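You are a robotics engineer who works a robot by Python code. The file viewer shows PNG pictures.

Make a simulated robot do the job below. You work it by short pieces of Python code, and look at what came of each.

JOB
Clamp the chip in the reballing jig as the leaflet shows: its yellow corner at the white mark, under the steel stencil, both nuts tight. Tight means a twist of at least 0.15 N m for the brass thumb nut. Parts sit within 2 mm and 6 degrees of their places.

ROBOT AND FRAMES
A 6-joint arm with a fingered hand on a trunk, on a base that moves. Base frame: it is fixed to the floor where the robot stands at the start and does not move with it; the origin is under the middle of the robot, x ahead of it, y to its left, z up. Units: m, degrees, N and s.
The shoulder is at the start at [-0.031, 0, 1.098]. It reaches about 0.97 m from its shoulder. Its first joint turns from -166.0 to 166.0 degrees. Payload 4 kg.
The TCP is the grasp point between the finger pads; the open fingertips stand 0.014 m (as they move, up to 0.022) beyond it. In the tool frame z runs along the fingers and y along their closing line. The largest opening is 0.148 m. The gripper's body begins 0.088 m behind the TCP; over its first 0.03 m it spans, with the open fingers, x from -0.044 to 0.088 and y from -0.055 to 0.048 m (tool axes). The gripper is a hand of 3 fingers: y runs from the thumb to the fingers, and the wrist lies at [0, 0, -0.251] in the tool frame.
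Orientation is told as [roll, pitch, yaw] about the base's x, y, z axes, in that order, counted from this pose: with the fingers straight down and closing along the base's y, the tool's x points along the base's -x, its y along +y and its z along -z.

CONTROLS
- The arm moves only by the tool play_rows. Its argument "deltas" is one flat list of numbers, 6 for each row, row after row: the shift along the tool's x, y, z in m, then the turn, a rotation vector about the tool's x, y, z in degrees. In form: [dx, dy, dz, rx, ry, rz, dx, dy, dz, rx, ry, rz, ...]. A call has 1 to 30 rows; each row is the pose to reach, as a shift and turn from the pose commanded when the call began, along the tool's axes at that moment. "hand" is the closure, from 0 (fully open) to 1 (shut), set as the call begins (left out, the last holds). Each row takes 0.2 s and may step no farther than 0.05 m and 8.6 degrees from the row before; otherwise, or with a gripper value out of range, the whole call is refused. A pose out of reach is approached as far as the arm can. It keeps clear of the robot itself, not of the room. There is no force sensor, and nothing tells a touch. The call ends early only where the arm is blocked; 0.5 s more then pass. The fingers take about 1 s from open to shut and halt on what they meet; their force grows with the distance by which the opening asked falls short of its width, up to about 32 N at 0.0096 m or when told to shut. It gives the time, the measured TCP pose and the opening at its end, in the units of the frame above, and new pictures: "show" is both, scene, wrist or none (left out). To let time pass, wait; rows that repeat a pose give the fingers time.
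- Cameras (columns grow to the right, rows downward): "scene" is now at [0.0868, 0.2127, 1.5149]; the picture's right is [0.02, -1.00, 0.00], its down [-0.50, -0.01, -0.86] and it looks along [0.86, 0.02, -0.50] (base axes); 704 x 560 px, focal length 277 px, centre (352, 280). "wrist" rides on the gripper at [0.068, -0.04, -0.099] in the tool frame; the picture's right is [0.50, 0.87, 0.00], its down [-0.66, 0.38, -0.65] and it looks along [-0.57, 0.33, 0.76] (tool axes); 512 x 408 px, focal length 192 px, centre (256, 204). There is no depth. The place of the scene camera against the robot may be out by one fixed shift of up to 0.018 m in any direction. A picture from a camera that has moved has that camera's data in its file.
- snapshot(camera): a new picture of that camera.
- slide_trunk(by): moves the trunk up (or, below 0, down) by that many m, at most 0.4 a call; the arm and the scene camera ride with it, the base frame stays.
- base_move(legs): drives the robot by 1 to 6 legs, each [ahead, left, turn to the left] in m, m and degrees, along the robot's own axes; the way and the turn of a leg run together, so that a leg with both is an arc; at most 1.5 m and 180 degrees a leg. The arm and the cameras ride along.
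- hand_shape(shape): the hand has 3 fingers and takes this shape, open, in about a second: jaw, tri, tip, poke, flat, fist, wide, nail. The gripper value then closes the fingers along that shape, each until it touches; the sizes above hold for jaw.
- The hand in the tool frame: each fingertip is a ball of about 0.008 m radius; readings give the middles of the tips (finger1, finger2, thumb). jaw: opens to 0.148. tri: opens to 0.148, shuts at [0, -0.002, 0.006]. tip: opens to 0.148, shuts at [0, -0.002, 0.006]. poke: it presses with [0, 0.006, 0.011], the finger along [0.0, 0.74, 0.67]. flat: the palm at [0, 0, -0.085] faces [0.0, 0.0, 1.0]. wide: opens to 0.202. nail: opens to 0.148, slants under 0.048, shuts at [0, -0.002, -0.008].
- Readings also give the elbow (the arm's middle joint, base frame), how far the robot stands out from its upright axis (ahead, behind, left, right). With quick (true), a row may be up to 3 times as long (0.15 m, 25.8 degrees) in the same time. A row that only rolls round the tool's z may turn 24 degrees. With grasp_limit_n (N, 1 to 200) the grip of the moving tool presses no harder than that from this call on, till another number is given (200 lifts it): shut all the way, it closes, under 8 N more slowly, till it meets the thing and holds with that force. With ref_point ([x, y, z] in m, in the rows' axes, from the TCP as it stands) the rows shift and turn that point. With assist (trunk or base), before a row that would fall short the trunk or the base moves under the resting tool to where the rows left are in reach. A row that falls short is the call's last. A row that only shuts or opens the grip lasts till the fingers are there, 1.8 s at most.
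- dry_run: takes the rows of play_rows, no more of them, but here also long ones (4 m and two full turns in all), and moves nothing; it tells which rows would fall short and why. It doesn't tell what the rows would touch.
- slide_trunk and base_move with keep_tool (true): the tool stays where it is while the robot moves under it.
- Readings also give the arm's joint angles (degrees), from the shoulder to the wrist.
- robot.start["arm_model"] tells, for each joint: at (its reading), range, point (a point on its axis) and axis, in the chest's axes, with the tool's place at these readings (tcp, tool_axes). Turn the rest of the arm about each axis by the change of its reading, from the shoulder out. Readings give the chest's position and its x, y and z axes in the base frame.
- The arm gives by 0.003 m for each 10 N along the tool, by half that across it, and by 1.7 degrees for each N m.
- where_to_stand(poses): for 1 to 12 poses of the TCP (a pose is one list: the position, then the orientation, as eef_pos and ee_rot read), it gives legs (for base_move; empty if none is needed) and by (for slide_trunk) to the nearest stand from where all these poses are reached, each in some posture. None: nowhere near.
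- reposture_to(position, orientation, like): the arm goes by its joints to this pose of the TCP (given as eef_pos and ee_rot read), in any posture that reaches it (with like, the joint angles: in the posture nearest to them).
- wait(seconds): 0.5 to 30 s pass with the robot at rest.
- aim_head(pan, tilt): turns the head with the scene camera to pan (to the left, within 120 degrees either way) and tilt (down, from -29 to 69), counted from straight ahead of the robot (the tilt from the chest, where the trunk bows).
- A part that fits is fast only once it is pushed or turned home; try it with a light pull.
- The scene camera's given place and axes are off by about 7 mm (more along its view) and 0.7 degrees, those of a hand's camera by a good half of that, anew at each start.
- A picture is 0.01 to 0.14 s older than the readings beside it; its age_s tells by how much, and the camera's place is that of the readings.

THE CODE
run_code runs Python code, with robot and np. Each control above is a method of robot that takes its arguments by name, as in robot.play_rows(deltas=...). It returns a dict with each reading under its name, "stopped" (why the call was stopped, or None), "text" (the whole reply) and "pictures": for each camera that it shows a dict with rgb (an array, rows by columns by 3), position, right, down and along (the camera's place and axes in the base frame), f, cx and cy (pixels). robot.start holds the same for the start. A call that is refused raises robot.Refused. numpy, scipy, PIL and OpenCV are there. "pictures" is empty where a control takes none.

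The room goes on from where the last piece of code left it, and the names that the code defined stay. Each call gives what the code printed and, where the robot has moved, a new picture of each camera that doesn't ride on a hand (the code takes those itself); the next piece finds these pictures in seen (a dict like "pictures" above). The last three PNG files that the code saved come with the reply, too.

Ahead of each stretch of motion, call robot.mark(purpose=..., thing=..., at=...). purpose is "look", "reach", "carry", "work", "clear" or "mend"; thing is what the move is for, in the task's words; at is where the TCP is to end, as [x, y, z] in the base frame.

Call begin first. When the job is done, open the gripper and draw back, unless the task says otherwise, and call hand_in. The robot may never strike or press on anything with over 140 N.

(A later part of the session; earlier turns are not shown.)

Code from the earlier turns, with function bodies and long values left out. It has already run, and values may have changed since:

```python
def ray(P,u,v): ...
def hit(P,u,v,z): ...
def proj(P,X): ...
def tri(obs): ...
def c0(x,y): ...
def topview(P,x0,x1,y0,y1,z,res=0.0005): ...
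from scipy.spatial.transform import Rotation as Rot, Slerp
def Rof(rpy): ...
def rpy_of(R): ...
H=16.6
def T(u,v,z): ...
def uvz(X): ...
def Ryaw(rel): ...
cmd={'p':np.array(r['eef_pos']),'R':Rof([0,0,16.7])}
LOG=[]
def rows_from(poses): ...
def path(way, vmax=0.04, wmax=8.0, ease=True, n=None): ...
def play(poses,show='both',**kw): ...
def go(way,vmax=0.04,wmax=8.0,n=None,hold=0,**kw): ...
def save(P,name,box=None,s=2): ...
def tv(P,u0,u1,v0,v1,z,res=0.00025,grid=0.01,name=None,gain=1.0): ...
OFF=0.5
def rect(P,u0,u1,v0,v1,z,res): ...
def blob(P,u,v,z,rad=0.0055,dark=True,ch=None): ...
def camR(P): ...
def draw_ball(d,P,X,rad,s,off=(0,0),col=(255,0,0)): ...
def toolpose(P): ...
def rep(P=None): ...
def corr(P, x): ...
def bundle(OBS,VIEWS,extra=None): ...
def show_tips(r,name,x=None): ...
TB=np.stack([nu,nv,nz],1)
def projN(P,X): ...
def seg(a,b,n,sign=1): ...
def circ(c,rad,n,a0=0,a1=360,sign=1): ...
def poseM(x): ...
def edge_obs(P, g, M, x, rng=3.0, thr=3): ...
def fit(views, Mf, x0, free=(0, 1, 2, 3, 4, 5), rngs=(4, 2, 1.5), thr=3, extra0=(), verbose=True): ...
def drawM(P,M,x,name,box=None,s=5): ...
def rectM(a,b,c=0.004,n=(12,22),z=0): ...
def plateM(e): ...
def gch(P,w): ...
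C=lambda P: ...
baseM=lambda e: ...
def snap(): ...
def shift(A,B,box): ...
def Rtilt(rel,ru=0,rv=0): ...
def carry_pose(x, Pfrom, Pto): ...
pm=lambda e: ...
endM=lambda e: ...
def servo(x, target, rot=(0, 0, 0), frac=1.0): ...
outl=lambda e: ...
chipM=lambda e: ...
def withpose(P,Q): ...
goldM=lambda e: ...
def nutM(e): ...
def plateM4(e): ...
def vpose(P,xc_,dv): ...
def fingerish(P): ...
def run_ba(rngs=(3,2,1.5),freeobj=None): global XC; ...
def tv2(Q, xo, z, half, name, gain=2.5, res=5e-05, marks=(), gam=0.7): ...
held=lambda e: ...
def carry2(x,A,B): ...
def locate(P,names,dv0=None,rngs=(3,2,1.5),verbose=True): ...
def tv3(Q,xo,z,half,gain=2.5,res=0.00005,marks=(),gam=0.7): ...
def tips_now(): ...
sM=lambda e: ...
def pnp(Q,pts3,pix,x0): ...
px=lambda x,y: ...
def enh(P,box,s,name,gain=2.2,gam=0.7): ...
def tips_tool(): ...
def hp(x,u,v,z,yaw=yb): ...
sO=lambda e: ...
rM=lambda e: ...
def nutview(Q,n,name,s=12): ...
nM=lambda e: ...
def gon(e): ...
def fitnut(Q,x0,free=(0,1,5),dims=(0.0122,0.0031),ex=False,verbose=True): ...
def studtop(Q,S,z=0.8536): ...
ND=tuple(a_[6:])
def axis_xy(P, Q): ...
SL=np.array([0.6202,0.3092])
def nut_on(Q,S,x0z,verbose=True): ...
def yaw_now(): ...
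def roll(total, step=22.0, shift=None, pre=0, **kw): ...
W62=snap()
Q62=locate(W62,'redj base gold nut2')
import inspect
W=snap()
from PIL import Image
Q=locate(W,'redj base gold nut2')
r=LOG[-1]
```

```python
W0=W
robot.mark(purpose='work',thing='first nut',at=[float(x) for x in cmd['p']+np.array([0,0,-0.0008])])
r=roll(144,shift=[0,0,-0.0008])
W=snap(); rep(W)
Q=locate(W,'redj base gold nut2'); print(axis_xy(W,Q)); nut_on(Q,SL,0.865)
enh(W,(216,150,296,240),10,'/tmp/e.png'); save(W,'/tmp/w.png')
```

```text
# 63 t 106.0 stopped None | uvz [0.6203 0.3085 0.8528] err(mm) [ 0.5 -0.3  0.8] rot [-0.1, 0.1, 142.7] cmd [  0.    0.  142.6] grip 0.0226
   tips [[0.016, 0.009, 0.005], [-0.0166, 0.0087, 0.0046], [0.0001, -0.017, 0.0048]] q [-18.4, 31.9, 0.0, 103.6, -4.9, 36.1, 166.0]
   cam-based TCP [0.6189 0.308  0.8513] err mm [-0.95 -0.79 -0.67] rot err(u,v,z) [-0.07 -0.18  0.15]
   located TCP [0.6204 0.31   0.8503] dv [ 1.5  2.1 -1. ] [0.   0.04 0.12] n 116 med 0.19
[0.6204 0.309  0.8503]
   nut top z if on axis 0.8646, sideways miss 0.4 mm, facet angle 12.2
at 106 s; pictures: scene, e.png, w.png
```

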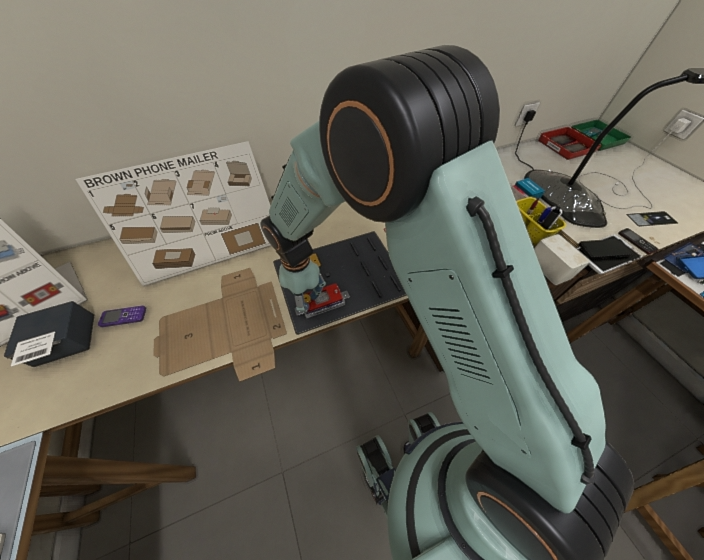

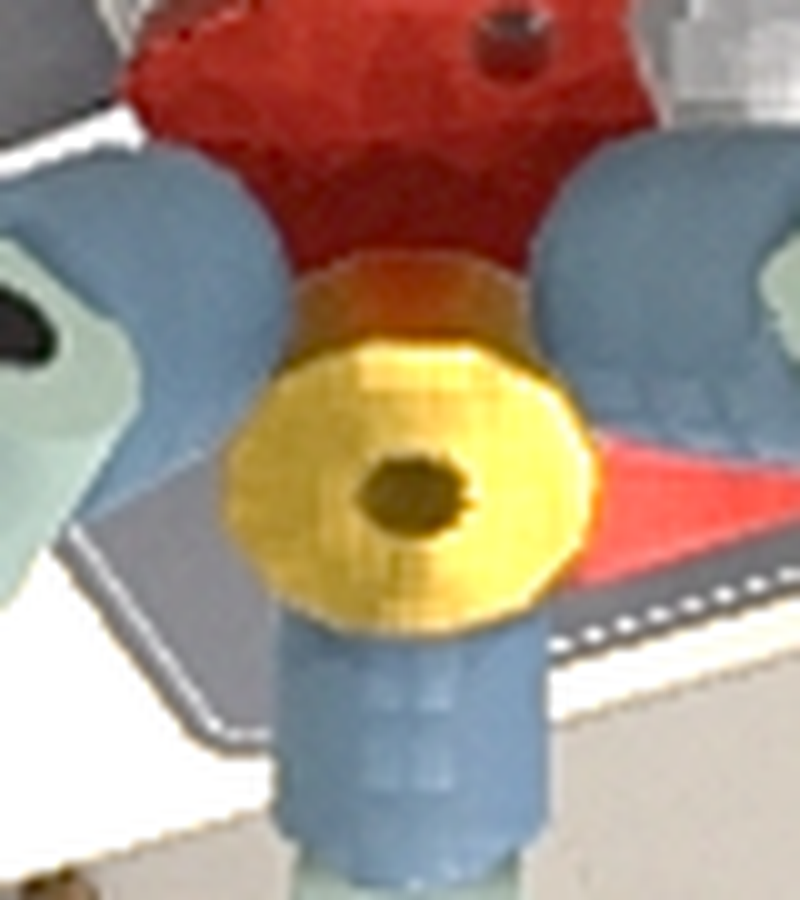

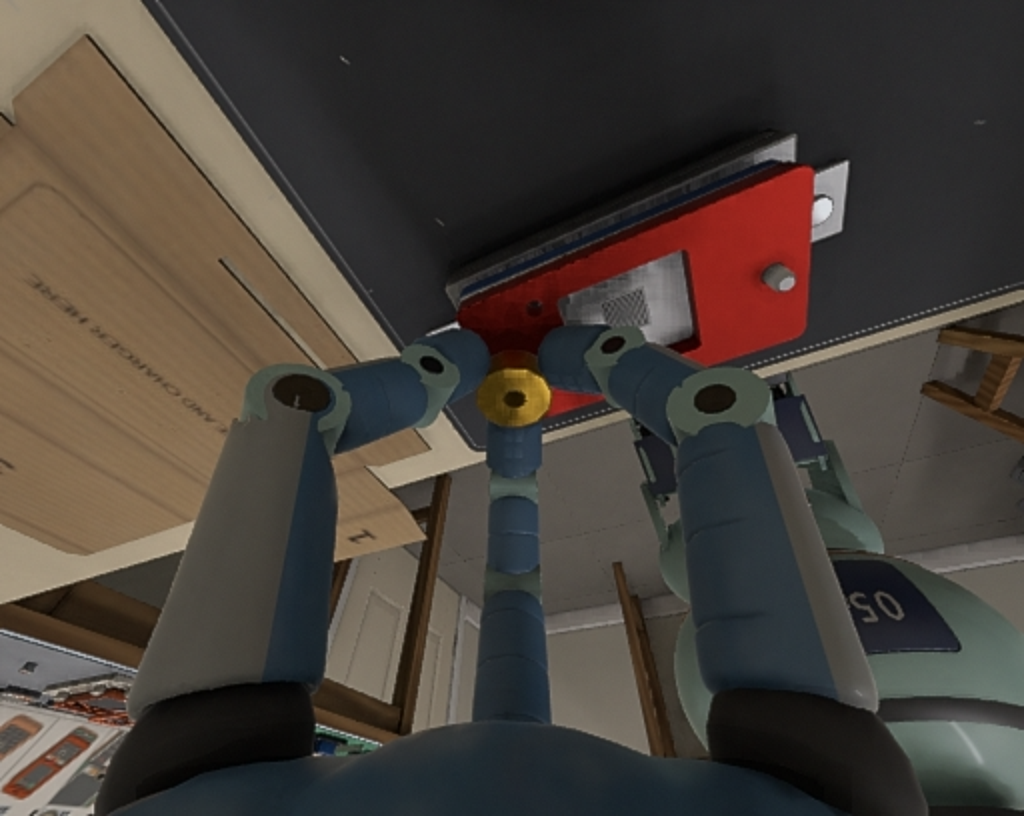

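```python
for i,r in enumerate(LOG[-14:]):
    print(len(LOG)-14+i,r['t'],r['shape'],r['grip_width'],r['fingertips'],np.round(uvz(r['eef_pos']),4),r['ee_rot'])
print(np.array([uvz(x) for x in tips_now()]))
```

```text
50 84.9 jaw 0.0589 [[0.0328, 0.0181, 0.0052], [-0.0296, 0.016, 0.0043], [-0.0001, -0.0386, 0.0061]] [0.6209 0.2438 0.8516] [-0.8, 0.7, -103.8]
51 86.0 jaw 0.0585 [[0.0328, 0.0181, 0.0052], [-0.0296, 0.016, 0.0043], [-0.0001, -0.0386, 0.0061]] [0.6208 0.2429 0.8427] [-0.8, 0.7, -103.8]
52 86.8 jaw 0.0585 [[0.0328, 0.0181, 0.0052], [-0.0296, 0.016, 0.0043], [-0.0001, -0.0386, 0.0061]] [0.6188 0.2421 0.8353] [-0.8, 0.7, -103.7]
53 89.2 jaw 0.081 [[0.0417, 0.024, 0.0056], [-0.0413, 0.0236, 0.0059], [0.0, -0.0487, 0.0063]] [0.6354 0.2568 0.8725] [-0.2, -0.2, -103.2]
54 92.3 jaw 0.0407 [[0.0253, 0.0138, 0.0056], [-0.0255, 0.0153, 0.0061], [0.0003, -0.0291, 0.0063]] [0.6953 0.3137 0.8415] [-0.2, 0.2, -13.7]
55 93.6 jaw 0.0407 [[0.0253, 0.0138, 0.0056], [-0.0255, 0.0153, 0.0061], [0.0003, -0.0291, 0.0063]] [0.6949 0.3151 0.818 ] [-0.2, 0.2, -13.7]
56 94.5 jaw 0.0233 [[0.0156, 0.0091, 0.0057], [-0.0154, 0.0093, 0.0045], [0.0005, -0.0172, 0.0048]] [0.6949 0.3151 0.818 ] [-0.2, 0.2, -13.7]
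57 98.5 jaw 0.0233 [[0.0156, 0.0091, 0.0057], [-0.0154, 0.0093, 0.0045], [0.0005, -0.0172, 0.0048]] [0.6206 0.3099 0.8556] [-0.1, -0.3, 114.6]
58 99.3 jaw 0.0236 [[0.0136, 0.0077, 0.0039], [-0.0169, 0.009, 0.005], [0.0005, -0.0172, 0.0048]] [0.6199 0.3088 0.8539] [-0.2, -0.3, 114.5]
59 100.0 jaw 0.0224 [[0.0161, 0.0086, 0.0061], [-0.0168, 0.0095, 0.0044], [0.0005, -0.0172, 0.0048]] [0.6187 0.3069 0.8539] [0.0, -0.1, 114.5]
60 101.0 jaw 0.0229 [[0.0144, 0.0093, 0.0056], [-0.0166, 0.0087, 0.0046], [0.0005, -0.0172, 0.0048]] [0.621  0.3075 0.8578] [-0.1, -0.2, 114.5]
61 101.8 jaw 0.0228 [[0.0144, 0.0093, 0.0056], [-0.0166, 0.0087, 0.0046], [0.0005, -0.0172, 0.0048]] [0.6205 0.3087 0.8543] [-0.1, -0.1, 114.5]
62 104.1 jaw 0.0234 [[0.0165, 0.0076, 0.0049], [-0.0166, 0.0087, 0.0046], [0.0005, -0.0172, 0.0048]] [0.62   0.3084 0.853 ] [0.0, -0.2, -73.2]
63 106.0 jaw 0.0226 [[0.016, 0.009, 0.005], [-0.0166, 0.0087, 0.0046], [0.0001, -0.017, 0.0048]] [0.6203 0.3085 0.8528] [-0.1, 0.1, 142.7]
[[0.6219 0.2904 0.846 ]
 [0.6024 0.3161 0.846 ]
 [0.6333 0.3183 0.846 ]]
at 106 s; pictures: scene
```

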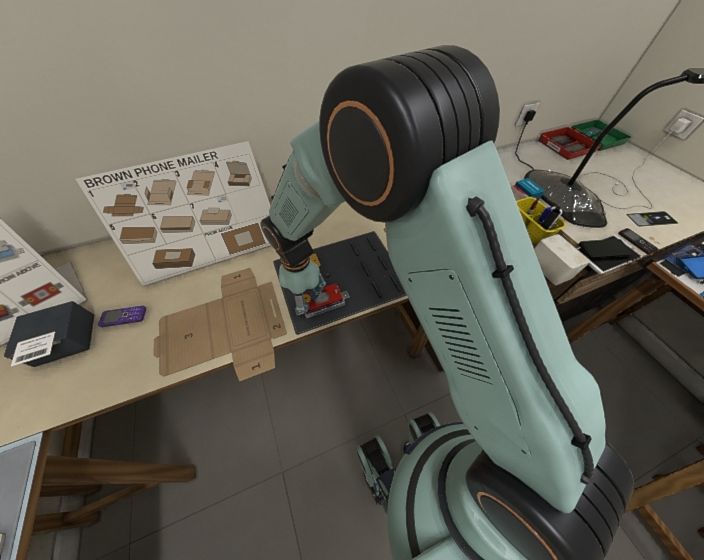

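```python
robot.mark(purpose='work',thing='first nut',at=[float(x) for x in cmd['p']])
r=roll(-330,step=23,shift=[0,0,0.0006],pre=1,hand=0.75)
W=snap(); rep(W)
Q=locate(W,'redj base gold nut2'); print(axis_xy(W,Q)); nut_on(Q,SL,0.865)
enh(W,(216,150,296,240),10,'/tmp/e.png'); save(W,'/tmp/w.png')
```

```text
# 64 t 110.5 stopped None | uvz [0.62   0.3086 0.8531] err(mm) [ 0.2 -0.1  0.5] rot [0.1, 0.1, 113.0] cmd [  0.    0.  112.6] grip 0.0379
   tips [[0.0227, 0.0127, 0.0065], [-0.0222, 0.0139, 0.006], [-0.0004, -0.0261, 0.004]] q [-18.4, 31.9, 0.0, 103.4, -4.8, 36.5, -164.2]
   cam-based TCP [0.6196 0.308  0.8514] err mm [-0.25 -0.73 -1.17] rot err(u,v,z) [-0.23  0.1   0.32]
   located TCP [0.6207 0.3102 0.8506] dv [ 1.1  2.1 -0.8] [-0.04  0.07 -0.41] n 165 med 0.19
[0.6202 0.3093 0.8506]
   nut top z if on axis 0.8644, sideways miss 0.4 mm, facet angle 18.7
at 110 s; pictures: scene, e.png, w.png
```

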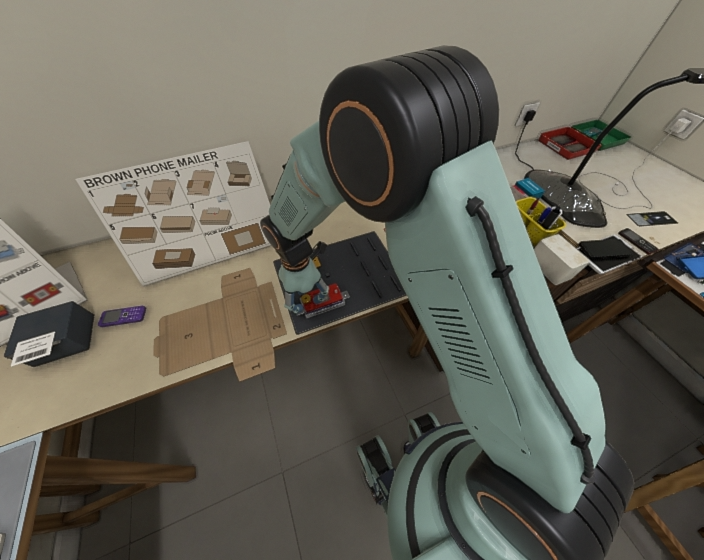

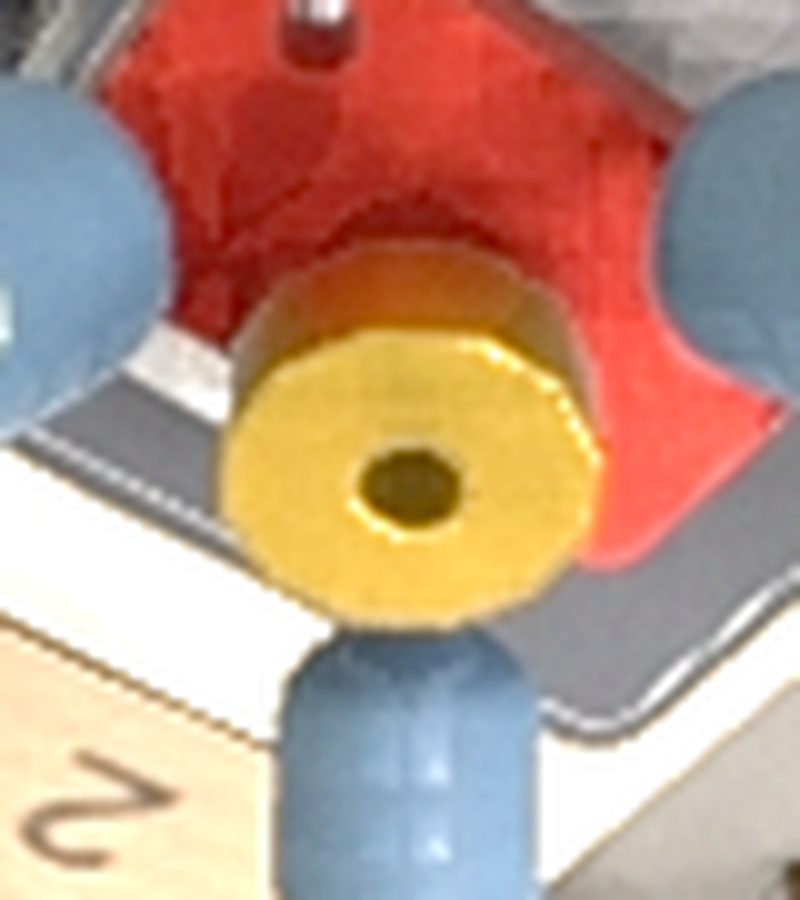

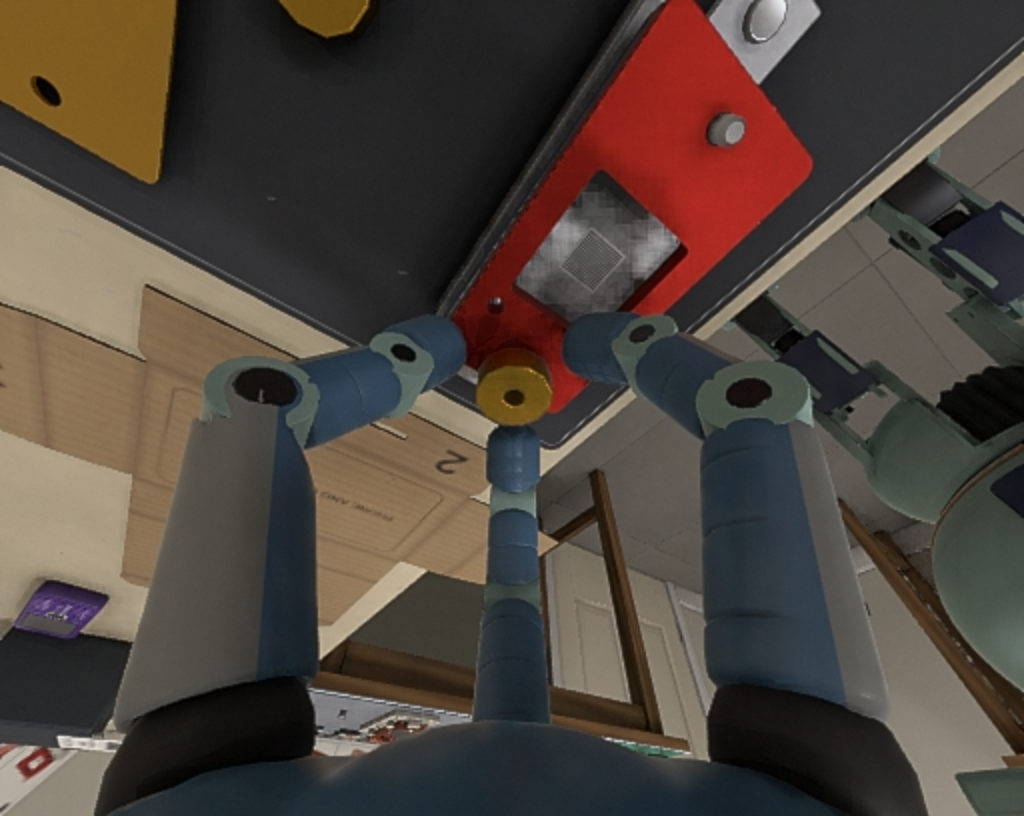

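```python
WA=W
r=roll(330,step=23,shift=[0,0,-0.0010],pre=1,hand=0.92,grasp_limit_n=8)
W=snap(); rep(W)
Q=locate(W,'redj base gold nut2'); print(axis_xy(W,Q)); nut_on(Q,SL,0.865)
enh(W,(216,150,296,240),10,'/tmp/e.png'); save(W,'/tmp/w.png')
```

```text
# 65 t 114.8 stopped None | uvz [0.62   0.3081 0.8509] err(mm) [ 0.2 -0.6 -0.7] rot [-0.2, -0.2, 142.5] cmd [  0.    0.  142.6] grip 0.0229
   tips [[0.0163, 0.008, 0.0062], [-0.016, 0.0091, 0.0054], [-0.0002, -0.0185, 0.0045]] q [-18.2, 32.0, 0.0, 103.6, -4.3, 36.1, 165.7]
   cam-based TCP [0.6207 0.3078 0.85  ] err mm [ 0.92 -0.96 -1.56] rot err(u,v,z) [ 0.23 -0.07 -0.24]
   located TCP [0.62   0.3101 0.8494] dv [-0.7  2.3 -0.7] [-0.03  0.05  0.1 ] n 122 med 0.22
[0.6201 0.3091 0.8494]
   nut top z if on axis 0.8640, sideways miss 0.3 mm, facet angle 25.5
at 115 s; pictures: scene, e.png, w.png
```

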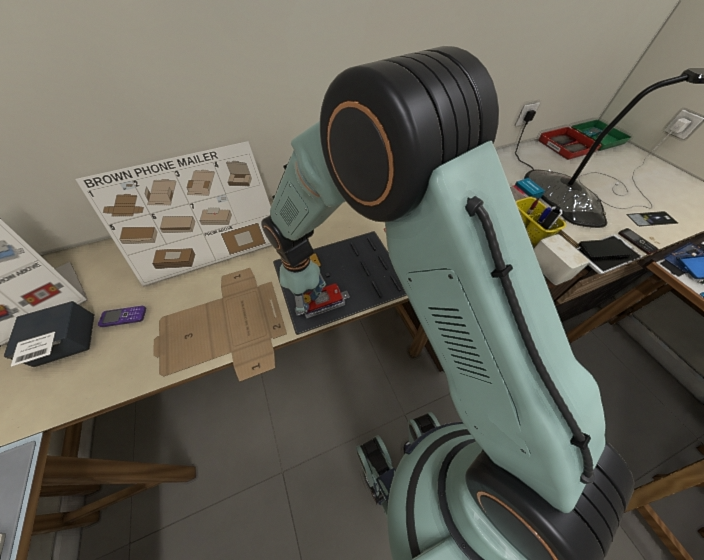

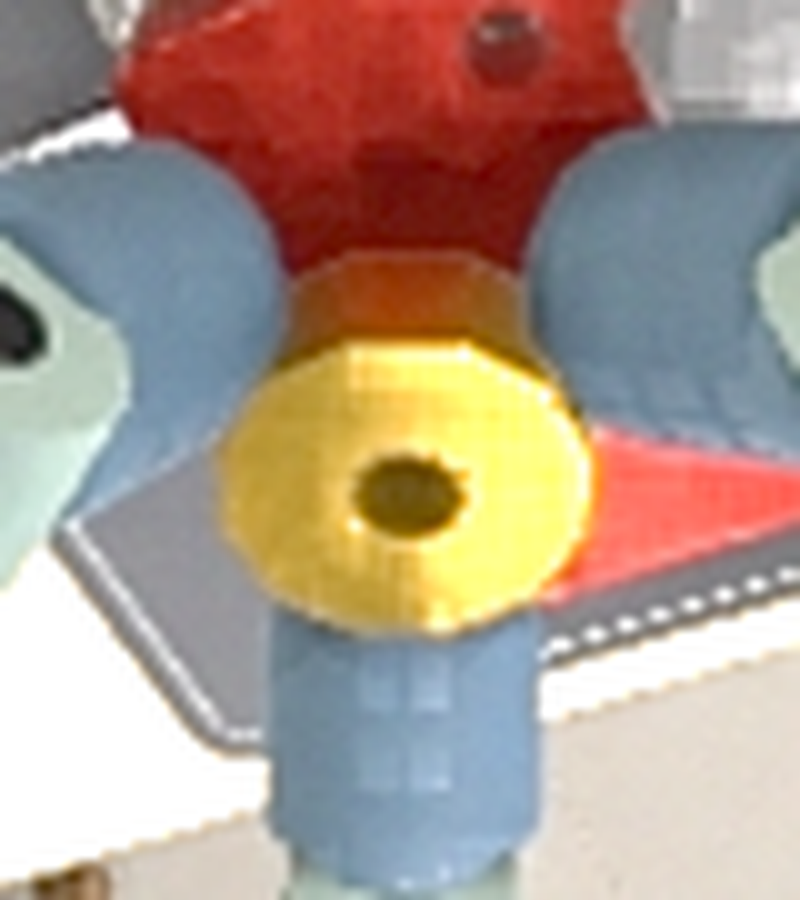

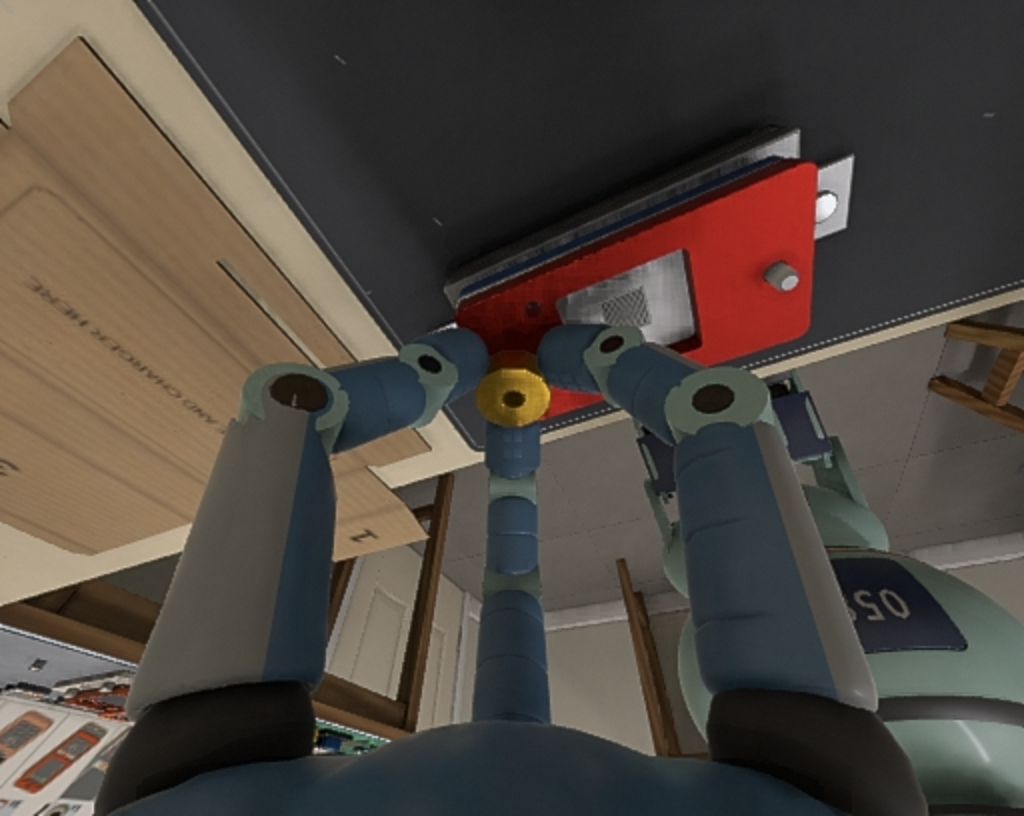

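```python
WB=W
def look(S,z0,names='redj base gold nut2',tag=''):
    W=snap(); rep(W)
    Q=locate(W,names); print('   axis',axis_xy(W,Q)); nut_on(Q,S,z0)
    return W,Q
r=roll(-330,step=23,shift=[0,0,0.0012],pre=1,hand=0.75)
Wa,Qa=look(SL,0.864)
r=roll(330,step=23,shift=[0,0,-0.0008],pre=1,hand=0.92,grasp_limit_n=8)
W,Q=look(SL,0.864)
def side(ps,name,box=(216,150,296,240),s=8,gain=2.2):
    ims=[enh(P,box,s,'/tmp/_t.png',gain) for P in ps]
    im=Image.new('RGB',(sum(i.width for i in ims),ims[0].height))
    x=0
    for i in ims: im.paste(i,(x,0)); x+=i.width
    im.save(name)
import os
side([Wa,W],'/tmp/e.png'); os.remove('/tmp/_t.png'); save(W,'/tmp/w.png')
```

```text
# 66 t 119.4 stopped None | uvz [0.619  0.3082 0.852 ] err(mm) [-0.9 -0.5 -0.8] rot [0.2, -0.1, 112.3] cmd [  0.    0.  112.6] grip 0.0368
   tips [[0.0234, 0.013, 0.0065], [-0.0219, 0.0134, 0.0053], [-0.0003, -0.026, 0.0062]] q [-18.3, 32.0, 0.0, 103.3, -4.5, 36.6, -164.0]
   cam-based TCP [0.621  0.3099 0.8522] err mm [ 1.15  1.14 -0.6 ] rot err(u,v,z) [ 0.08  0.26 -0.18]
   located TCP [0.6209 0.3105 0.8509] dv [-0.   0.6 -1.3] [-0.03  0.07 -0.1 ] n 161 med 0.18
   axis [0.6205 0.3096 0.8509]
   nut top z if on axis 0.8635, sideways miss 0.4 mm, facet angle 26.9
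# 67 t 123.6 stopped None | uvz [0.6185 0.3088 0.8521] err(mm) [-1.3  0.   0.1] rot [0.1, 0.1, 142.4] cmd [  0.    0.  142.6] grip 0.0216
   tips [[0.0163, 0.008, 0.0061], [-0.0148, 0.0094, 0.0047], [0.0, -0.0171, 0.0049]] q [-18.4, 32.0, 0.0, 103.6, -4.8, 36.0, 166.4]
   cam-based TCP [0.6194 0.3087 0.8499] err mm [-0.42 -0.08 -2.12] rot err(u,v,z) [-0.04 -0.15 -0.21]
   located TCP [0.6204 0.3105 0.8498] dv [ 1.   1.9 -0. ] [ 0.1  -0.01  0.24] n 120 med 0.23
   axis [0.6204 0.3095 0.8498]
   nut top z if on axis 0.8628, sideways miss 0.1 mm, facet angle 24.0
at 124 s; pictures: scene, e.png, w.png
```

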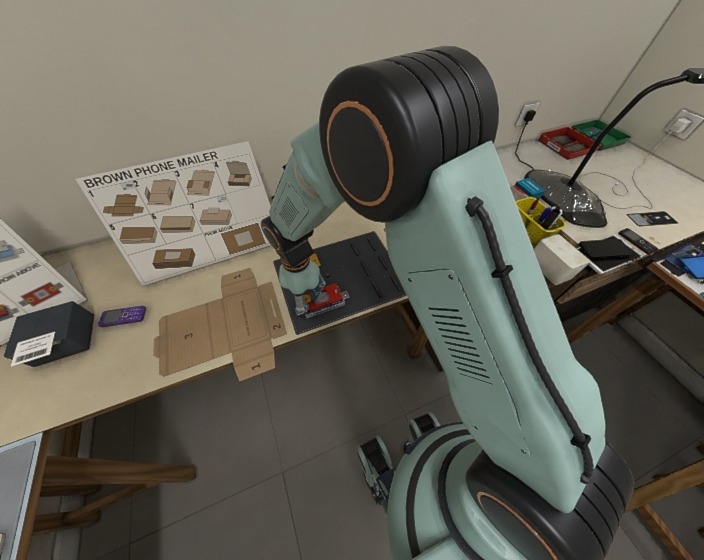

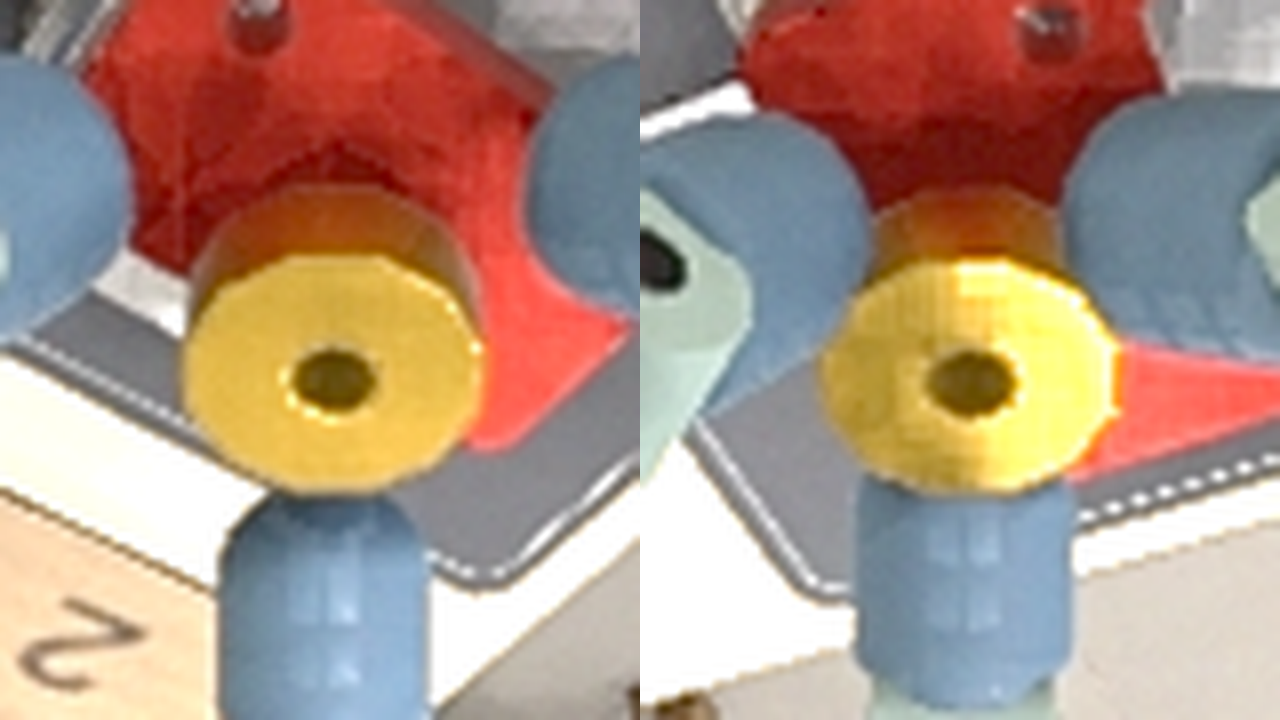

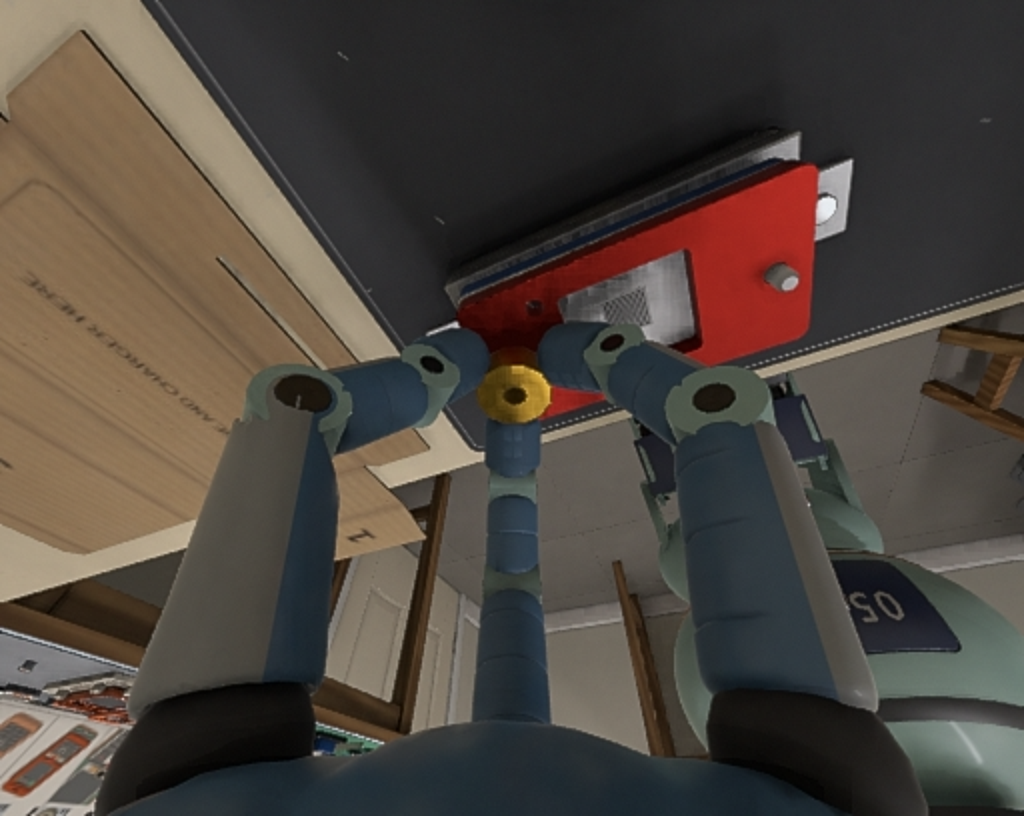

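```python
from scipy.ndimage import map_coordinates
def proj_(Q,X):
    d=X-Q['position']; z=d@Q['along']
    return np.stack([Q['cx']+Q['f']*(d@Q['right'])/z, Q['cy']+Q['f']*(d@Q['down'])/z],-1)
def topview(Q,S,z,half=0.02,n=400,gain=2.0):
    g=np.linspace(-half,half,n); du,dv=np.meshgrid(-g,-g,indexing='ij')
    X=(TB@np.stack([S[0]+du.ravel(),S[1]+dv.ravel(),np.full(du.size,z)])).T
    p=proj_(Q,X)
    img=np.stack([map_coordinates(Q['rgb'][...,c].astype(float),[p[:,1]-OFF,p[:,0]-OFF],order=3).reshape(n,n) for c in range(3)],-1)
    return np.clip(img*gain,0,255).astype(np.uint8)
OFF=0.5
def facet(Q,S,z0,verbose=True):
    x=fitnut(Q,np.array([S[0],S[1],z0,0,0,0]),free=(0,1,5),dims=ND,verbose=False)
    th=np.radians(np.arange(0,360,1.5)); rr=np.linspace(0.0100,0.0146,93)
    U=x[0]+np.outer(np.cos(th),rr); V=x[1]+np.outer(np.sin(th),rr)
    X=(TB@np.stack([U.ravel(),V.ravel(),np.full(U.size,x[2])])).T
    p=proj_(Q,X); rgb=Q['rgb'].astype(float)
    G=rgb[...,1]*1.0+0.3*rgb[...,0]-1.0*rgb[...,2]
    I=map_coordinates(G,[p[:,1]-OFF,p[:,0]-OFF],order=3).reshape(U.shape)
    D=-np.gradient(I,axis=1); k=D.argmax(1); 
    r=np.array([ (lambda w:(w*rr).sum()/w.sum())(np.clip(D[i]-0.5*D[i,k[i]],0,None)*(abs(np.arange(93)-k[i])<20)) for i in range(len(th))])
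    w=np.ones(len(th))
    A=np.stack([np.ones_like(th)]+[f(m*th) for m in (1,2,3,4,12) for f in (np.cos,np.sin)],1)
    for it in range(8):
        c=np.linalg.lstsq(A*w[:,None],r*w,rcond=None)[0]; e=r-A@c; w=1/np.sqrt(1+(e/0.00012)**2)
    ph=np.degrees(np.arctan2(c[-1],c[-2]))/12%30; amp=np.hypot(c[-1],c[-2])
    if verbose: print('   corner angle %.1f amp %.3f mm  resid %.3f'%(ph,amp*1000,np.median(abs(e))*1000))
    return ph
for P,nm in [(W0,'188'),(WA,'open1'),(WB,'st2'),(Wa,'open2'),(W,'st3')]:
    q=locate(P,'redj base gold nut2'); t,R=toolpose(P); print(nm,'hand yaw rel mod30 %.1f'%((rpy_of(R)[2]-H)%30)); facet(q,SL,0.864)
```

```text
located TCP [0.6198 0.3084 0.8505] dv [ 0.3 -0.6 -1.9] [0.08 0.03 0.2 ] n 179 med 0.23
188 hand yaw rel mod30 0.2
   corner angle 11.0 amp 0.109 mm  resid 0.108
   located TCP [0.6207 0.3102 0.8506] dv [ 1.1  2.1 -0.8] [-0.04  0.07 -0.41] n 165 med 0.19
open1 hand yaw rel mod30 6.3
   corner angle 17.9 amp 0.146 mm  resid 0.076
   located TCP [0.62   0.3101 0.8494] dv [-0.7  2.3 -0.7] [-0.03  0.05  0.1 ] n 122 med 0.22
st2 hand yaw rel mod30 5.8
   corner angle 20.1 amp 0.137 mm  resid 0.062
   located TCP [0.6209 0.3105 0.8509] dv [-0.   0.6 -1.3] [-0.03  0.07 -0.1 ] n 161 med 0.18
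open2 hand yaw rel mod30 5.8
   corner angle 20.4 amp 0.153 mm  resid 0.063
   located TCP [0.6204 0.3105 0.8498] dv [ 1.   1.9 -0. ] [ 0.1  -0.01  0.24] n 120 med 0.23
st3 hand yaw rel mod30 5.8
   corner angle 25.3 amp 0.148 mm  resid 0.058
at 124 s; pictures: none, as the robot has not moved
```

```python
def look(S,z0,names='redj base gold nut2'):
    W=snap(); rep(W)
    Q=locate(W,names); print('   axis',axis_xy(W,Q)); nut_on(Q,S,z0)
    ph=facet(Q,S,z0); print('   corner - hand yaw (mod 30): %.1f'%((ph-yaw_now())%30))
    return W,Q
WC=W
r=roll(-330,step=23,shift=[0,0,0.0008],pre=1,hand=0.75)
Wa,Qa=look(SL,0.863)
r=roll(135,step=23,shift=[0,0,-0.0008],pre=1,hand=0.92,grasp_limit_n=8)
W,Q=look(SL,0.863)
side([Wa,W],'/tmp/e.png'); os.remove('/tmp/_t.png'); save(W,'/tmp/w.png')
```

```text
# 68 t 128.0 stopped None | uvz [0.6206 0.309  0.8519] err(mm) [ 0.8  0.2 -0.9] rot [0.1, 0.2, 112.6] cmd [  0.    0.  112.6] grip 0.0381
   tips [[0.0229, 0.0133, 0.006], [-0.0225, 0.0129, 0.006], [0.0002, -0.0257, 0.0061]] q [-18.4, 31.9, 0.0, 103.4, -5.0, 36.5, -163.6]
   cam-based TCP [0.6193 0.3099 0.8516] err mm [-0.55  1.14 -1.21] rot err(u,v,z) [-0.17  0.1  -0.06]
   located TCP [0.6208 0.3103 0.8511] dv [ 1.5  0.4 -0.5] [-0.08  0.1  -0.39] n 158 med 0.19
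   axis [0.6203 0.3094 0.8511]
   nut top z if on axis 0.8626, sideways miss 0.3 mm, facet angle 2.7
   corner angle 22.7 amp 0.172 mm  resid 0.058
   corner - hand yaw (mod 30): 16.7
# 69 t 130.7 stopped None | uvz [0.6193 0.3087 0.8517] err(mm) [-0.5 -0.  -0.3] rot [0.0, 0.0, -22.4] cmd [  0.    0.  -22.4] grip 0.023
   tips [[0.0161, 0.0081, 0.0054], [-0.0158, 0.0096, 0.0046], [0.0002, -0.0182, 0.0054]] q [-18.3, 32.0, 0.0, 103.5, -4.7, 36.3, -29.0]
   cam-based TCP [0.62   0.3085 0.8502] err mm [ 0.21 -0.23 -1.83] rot err(u,v,z) [-0.03  0.1   0.04]
   located TCP [0.6208 0.3078 0.8495] dv [ 0.8 -0.8 -0.7] [ 0.07  0.06 -0.02] n 222 med 0.17
   axis [0.6205 0.3087 0.8495]
   nut top z if on axis 0.8620, sideways miss -0.4 mm, facet angle 26.4
   corner angle 10.4 amp 0.145 mm  resid 0.086
   corner - hand yaw (mod 30): 19.4
at 131 s; pictures: scene, e.png, w.png
```

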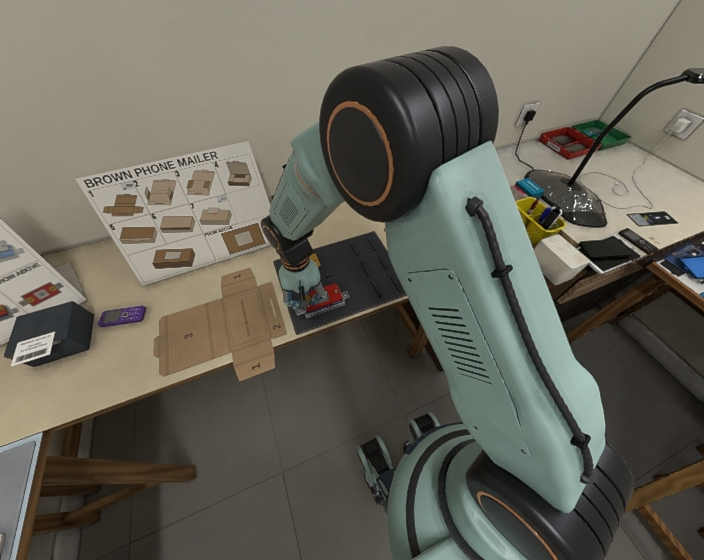

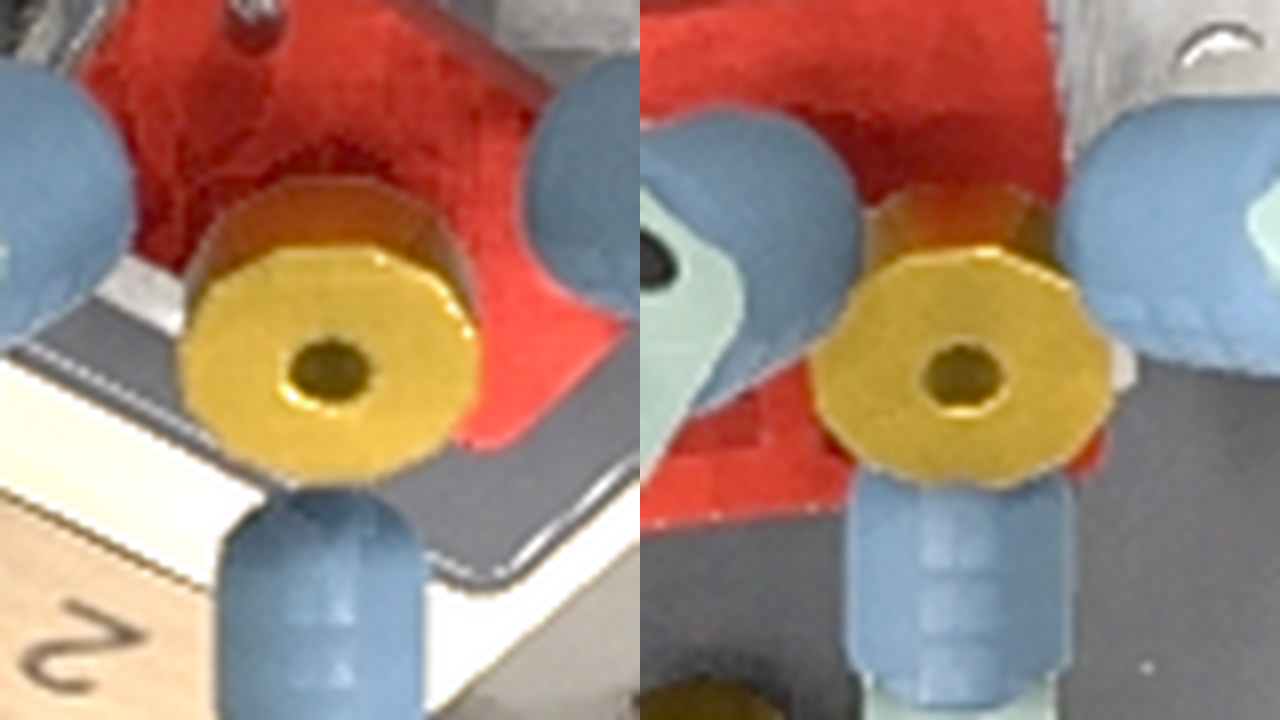

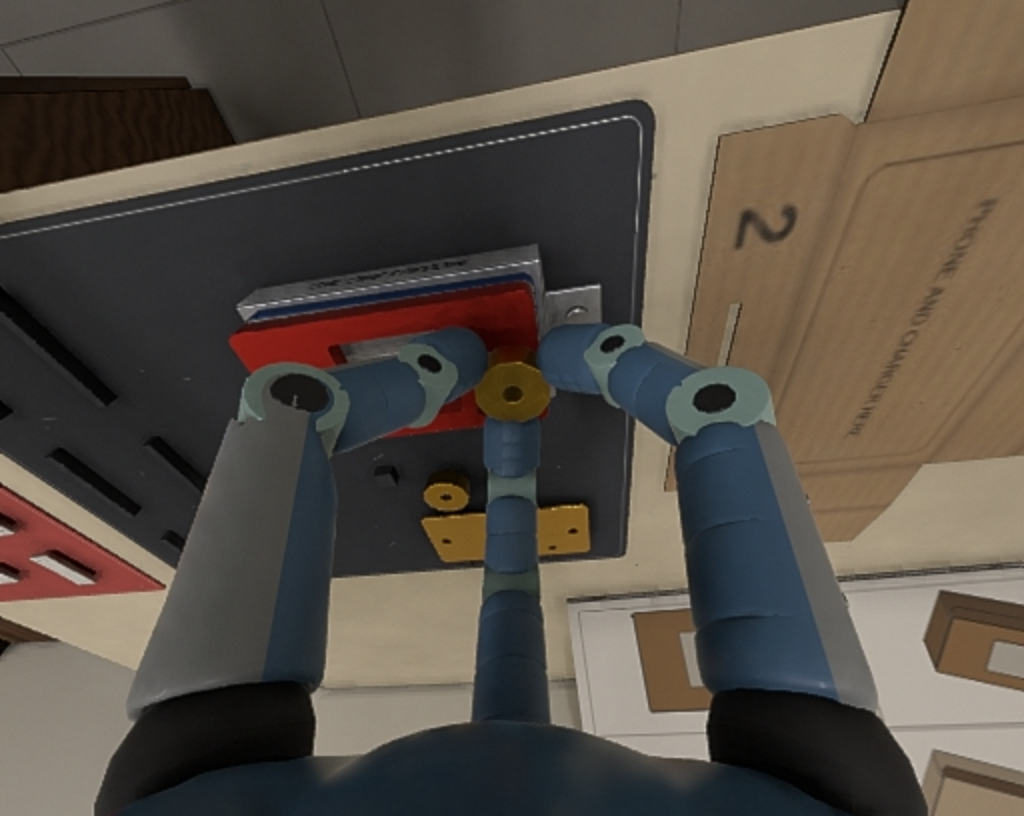

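```python
Wa=W
r=roll(100,step=21)
W,Q=look(SL,0.862)
side([Wa,W],'/tmp/e.png'); os.remove('/tmp/_t.png')
```

```text
# 70 t 132.5 stopped None | uvz [0.6192 0.3083 0.8518] err(mm) [-0.6 -0.5 -0.2] rot [0.2, -0.1, -122.2] cmd [   0.     0.  -122.4] grip 0.0237
   tips [[0.0161, 0.0081, 0.0054], [-0.0158, 0.0096, 0.0046], [0.0002, -0.0182, 0.0054]] q [-18.3, 31.9, 0.0, 103.6, -4.9, 36.3, 71.1]
   cam-based TCP [0.6198 0.3085 0.8514] err mm [ 0.01 -0.3  -0.64] rot err(u,v,z) [-0.12  0.01  0.24]
   located TCP [0.619  0.3085 0.8499] dv [-0.8  0.  -1.4] [ 0.11 -0.17  0.02] n 189 med 0.2
   axis [0.62   0.3086 0.8499]
   nut top z if on axis 0.8626, sideways miss -0.1 mm, facet angle 4.4
   corner angle 30.0 amp 0.240 mm  resid 0.090
   corner - hand yaw (mod 30): 19.0
at 132 s; pictures: scene, e.png
```

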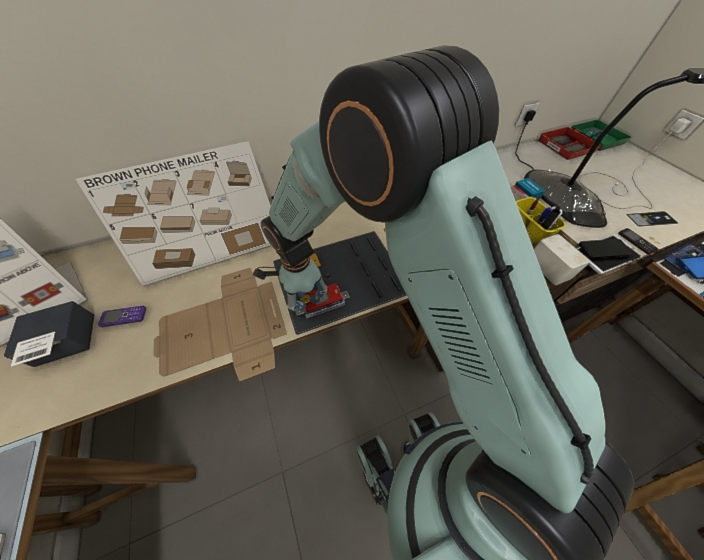

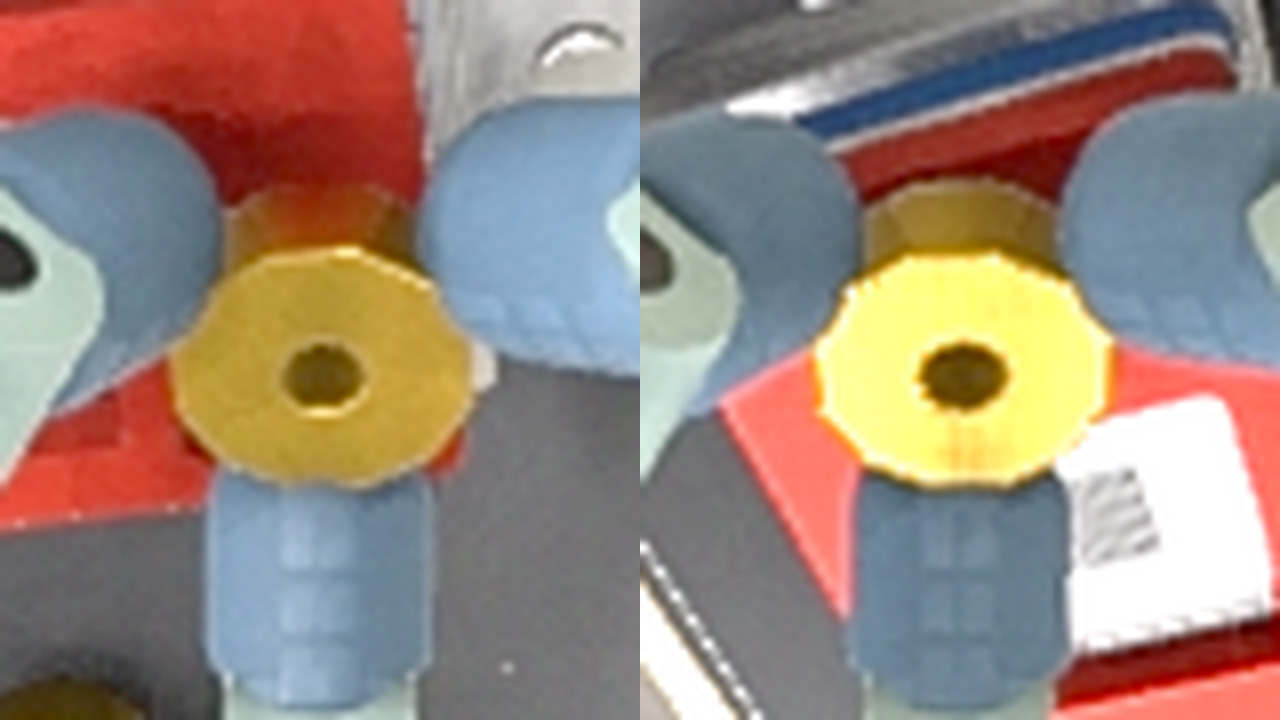

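```python
Wa=W
r=roll(95,step=21)
W,Q=look(SL,0.862)
side([Wa,W],'/tmp/e.png'); os.remove('/tmp/_t.png')
```

```text
# 71 t 134.4 stopped None | uvz [0.6192 0.3088 0.8516] err(mm) [-0.6  0.  -0.4] rot [0.0, 0.0, 142.7] cmd [  0.    0.  142.6] grip 0.0238
   tips [[0.0158, 0.0085, 0.005], [-0.0158, 0.0096, 0.0046], [0.0002, -0.0182, 0.0054]] q [-18.3, 31.9, 0.0, 103.6, -4.8, 36.2, 166.1]
   cam-based TCP [0.6192 0.3091 0.8511] err mm [-0.58  0.39 -0.91] rot err(u,v,z) [-0.08 -0.05 -0.01]
   located TCP [0.6199 0.3101 0.8501] dv [ 0.6  1.  -1. ] [0.01 0.04 0.06] n 121 med 0.21
   axis [0.6199 0.3091 0.8501]
   nut top z if on axis 0.8623, sideways miss 0.3 mm, facet angle 28.8
   corner angle 25.4 amp 0.156 mm  resid 0.078
   corner - hand yaw (mod 30): 19.4
at 134 s; pictures: scene, e.png
```

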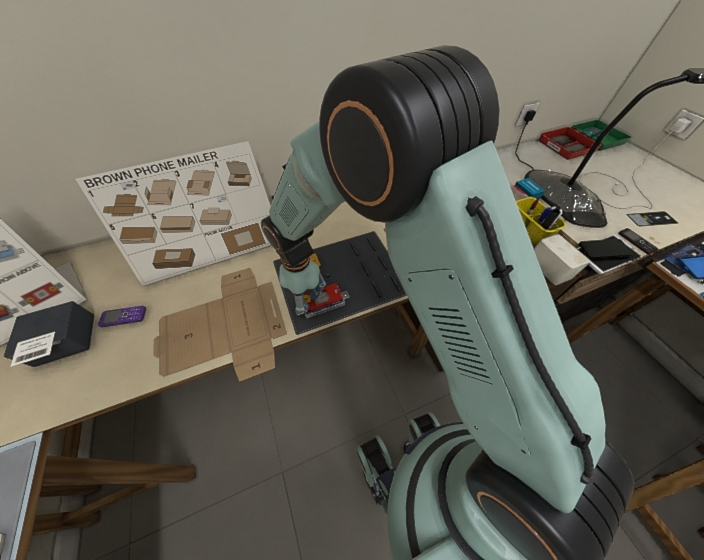

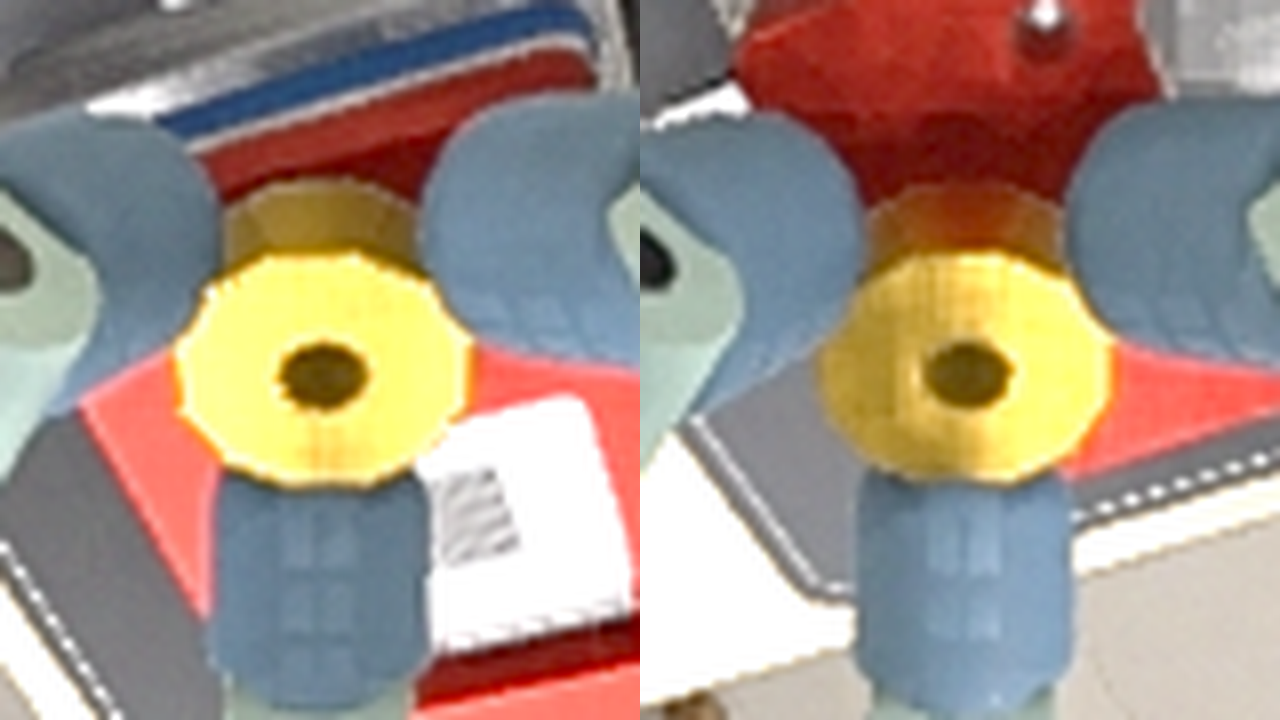

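```python
WD=W
r=roll(-330,step=23,shift=[0,0,0.0006],pre=1,hand=0.75)
Wa,Qa=look(SL,0.862)
r=roll(165,step=23,shift=[0,0,-0.0008],pre=1,hand=0.92,grasp_limit_n=8)
W,Q=look(SL,0.862)
side([Wa,W],'/tmp/e.png'); os.remove('/tmp/_t.png'); save(W,'/tmp/w.png')
```

```text
# 72 t 139.4 stopped None | uvz [0.6184 0.3093 0.8518] err(mm) [-1.4  0.6 -0.8] rot [0.1, 0.1, 112.5] cmd [  0.    0.  112.6] grip 0.0363
   tips [[0.023, 0.0144, 0.0064], [-0.0226, 0.0129, 0.0062], [0.0009, -0.0266, 0.0058]] q [-18.4, 31.8, 0.0, 103.5, -4.9, 36.5, -163.7]
   cam-based TCP [0.6188 0.3091 0.853 ] err mm [-0.99  0.31  0.41] rot err(u,v,z) [-0.22  0.07 -0.1 ]
   located TCP [0.6203 0.3102 0.8515] dv [ 1.5  1.1 -1.5] [-0.02  0.06 -0.07] n 163 med 0.18
   axis [0.6198 0.3093 0.8515]
   nut top z if on axis 0.8616, sideways miss 0.4 mm, facet angle 3.8
   corner angle 24.8 amp 0.159 mm  resid 0.059
   corner - hand yaw (mod 30): 18.8
# 73 t 142.3 stopped None | uvz [0.6198 0.3078 0.8517] err(mm) [-0.  -1.  -0.1] rot [-0.2, -0.2, -52.4] cmd [  0.    0.  -52.4] grip 0.0226
   tips [[0.0159, 0.0088, 0.0052], [-0.0143, 0.0088, 0.0042], [0.0001, -0.018, 0.0054]] q [-18.3, 32.0, 0.0, 103.5, -5.0, 36.3, 1.3]
   cam-based TCP [0.6198 0.308  0.8505] err mm [ 0.03 -0.73 -1.34] rot err(u,v,z) [-0.12  0.05 -0.01]
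   located TCP [0.6201 0.3073 0.8498] dv [ 0.3 -0.8 -0.7] [0.11 0.1  0.01] n 169 med 0.15
   axis [0.6203 0.3082 0.8498]
   nut top z if on axis 0.8615, sideways miss -0.3 mm, facet angle 26.3
   corner angle 15.6 amp 0.193 mm  resid 0.211
   corner - hand yaw (mod 30): 24.6
at 142 s; pictures: scene, e.png, w.png
```

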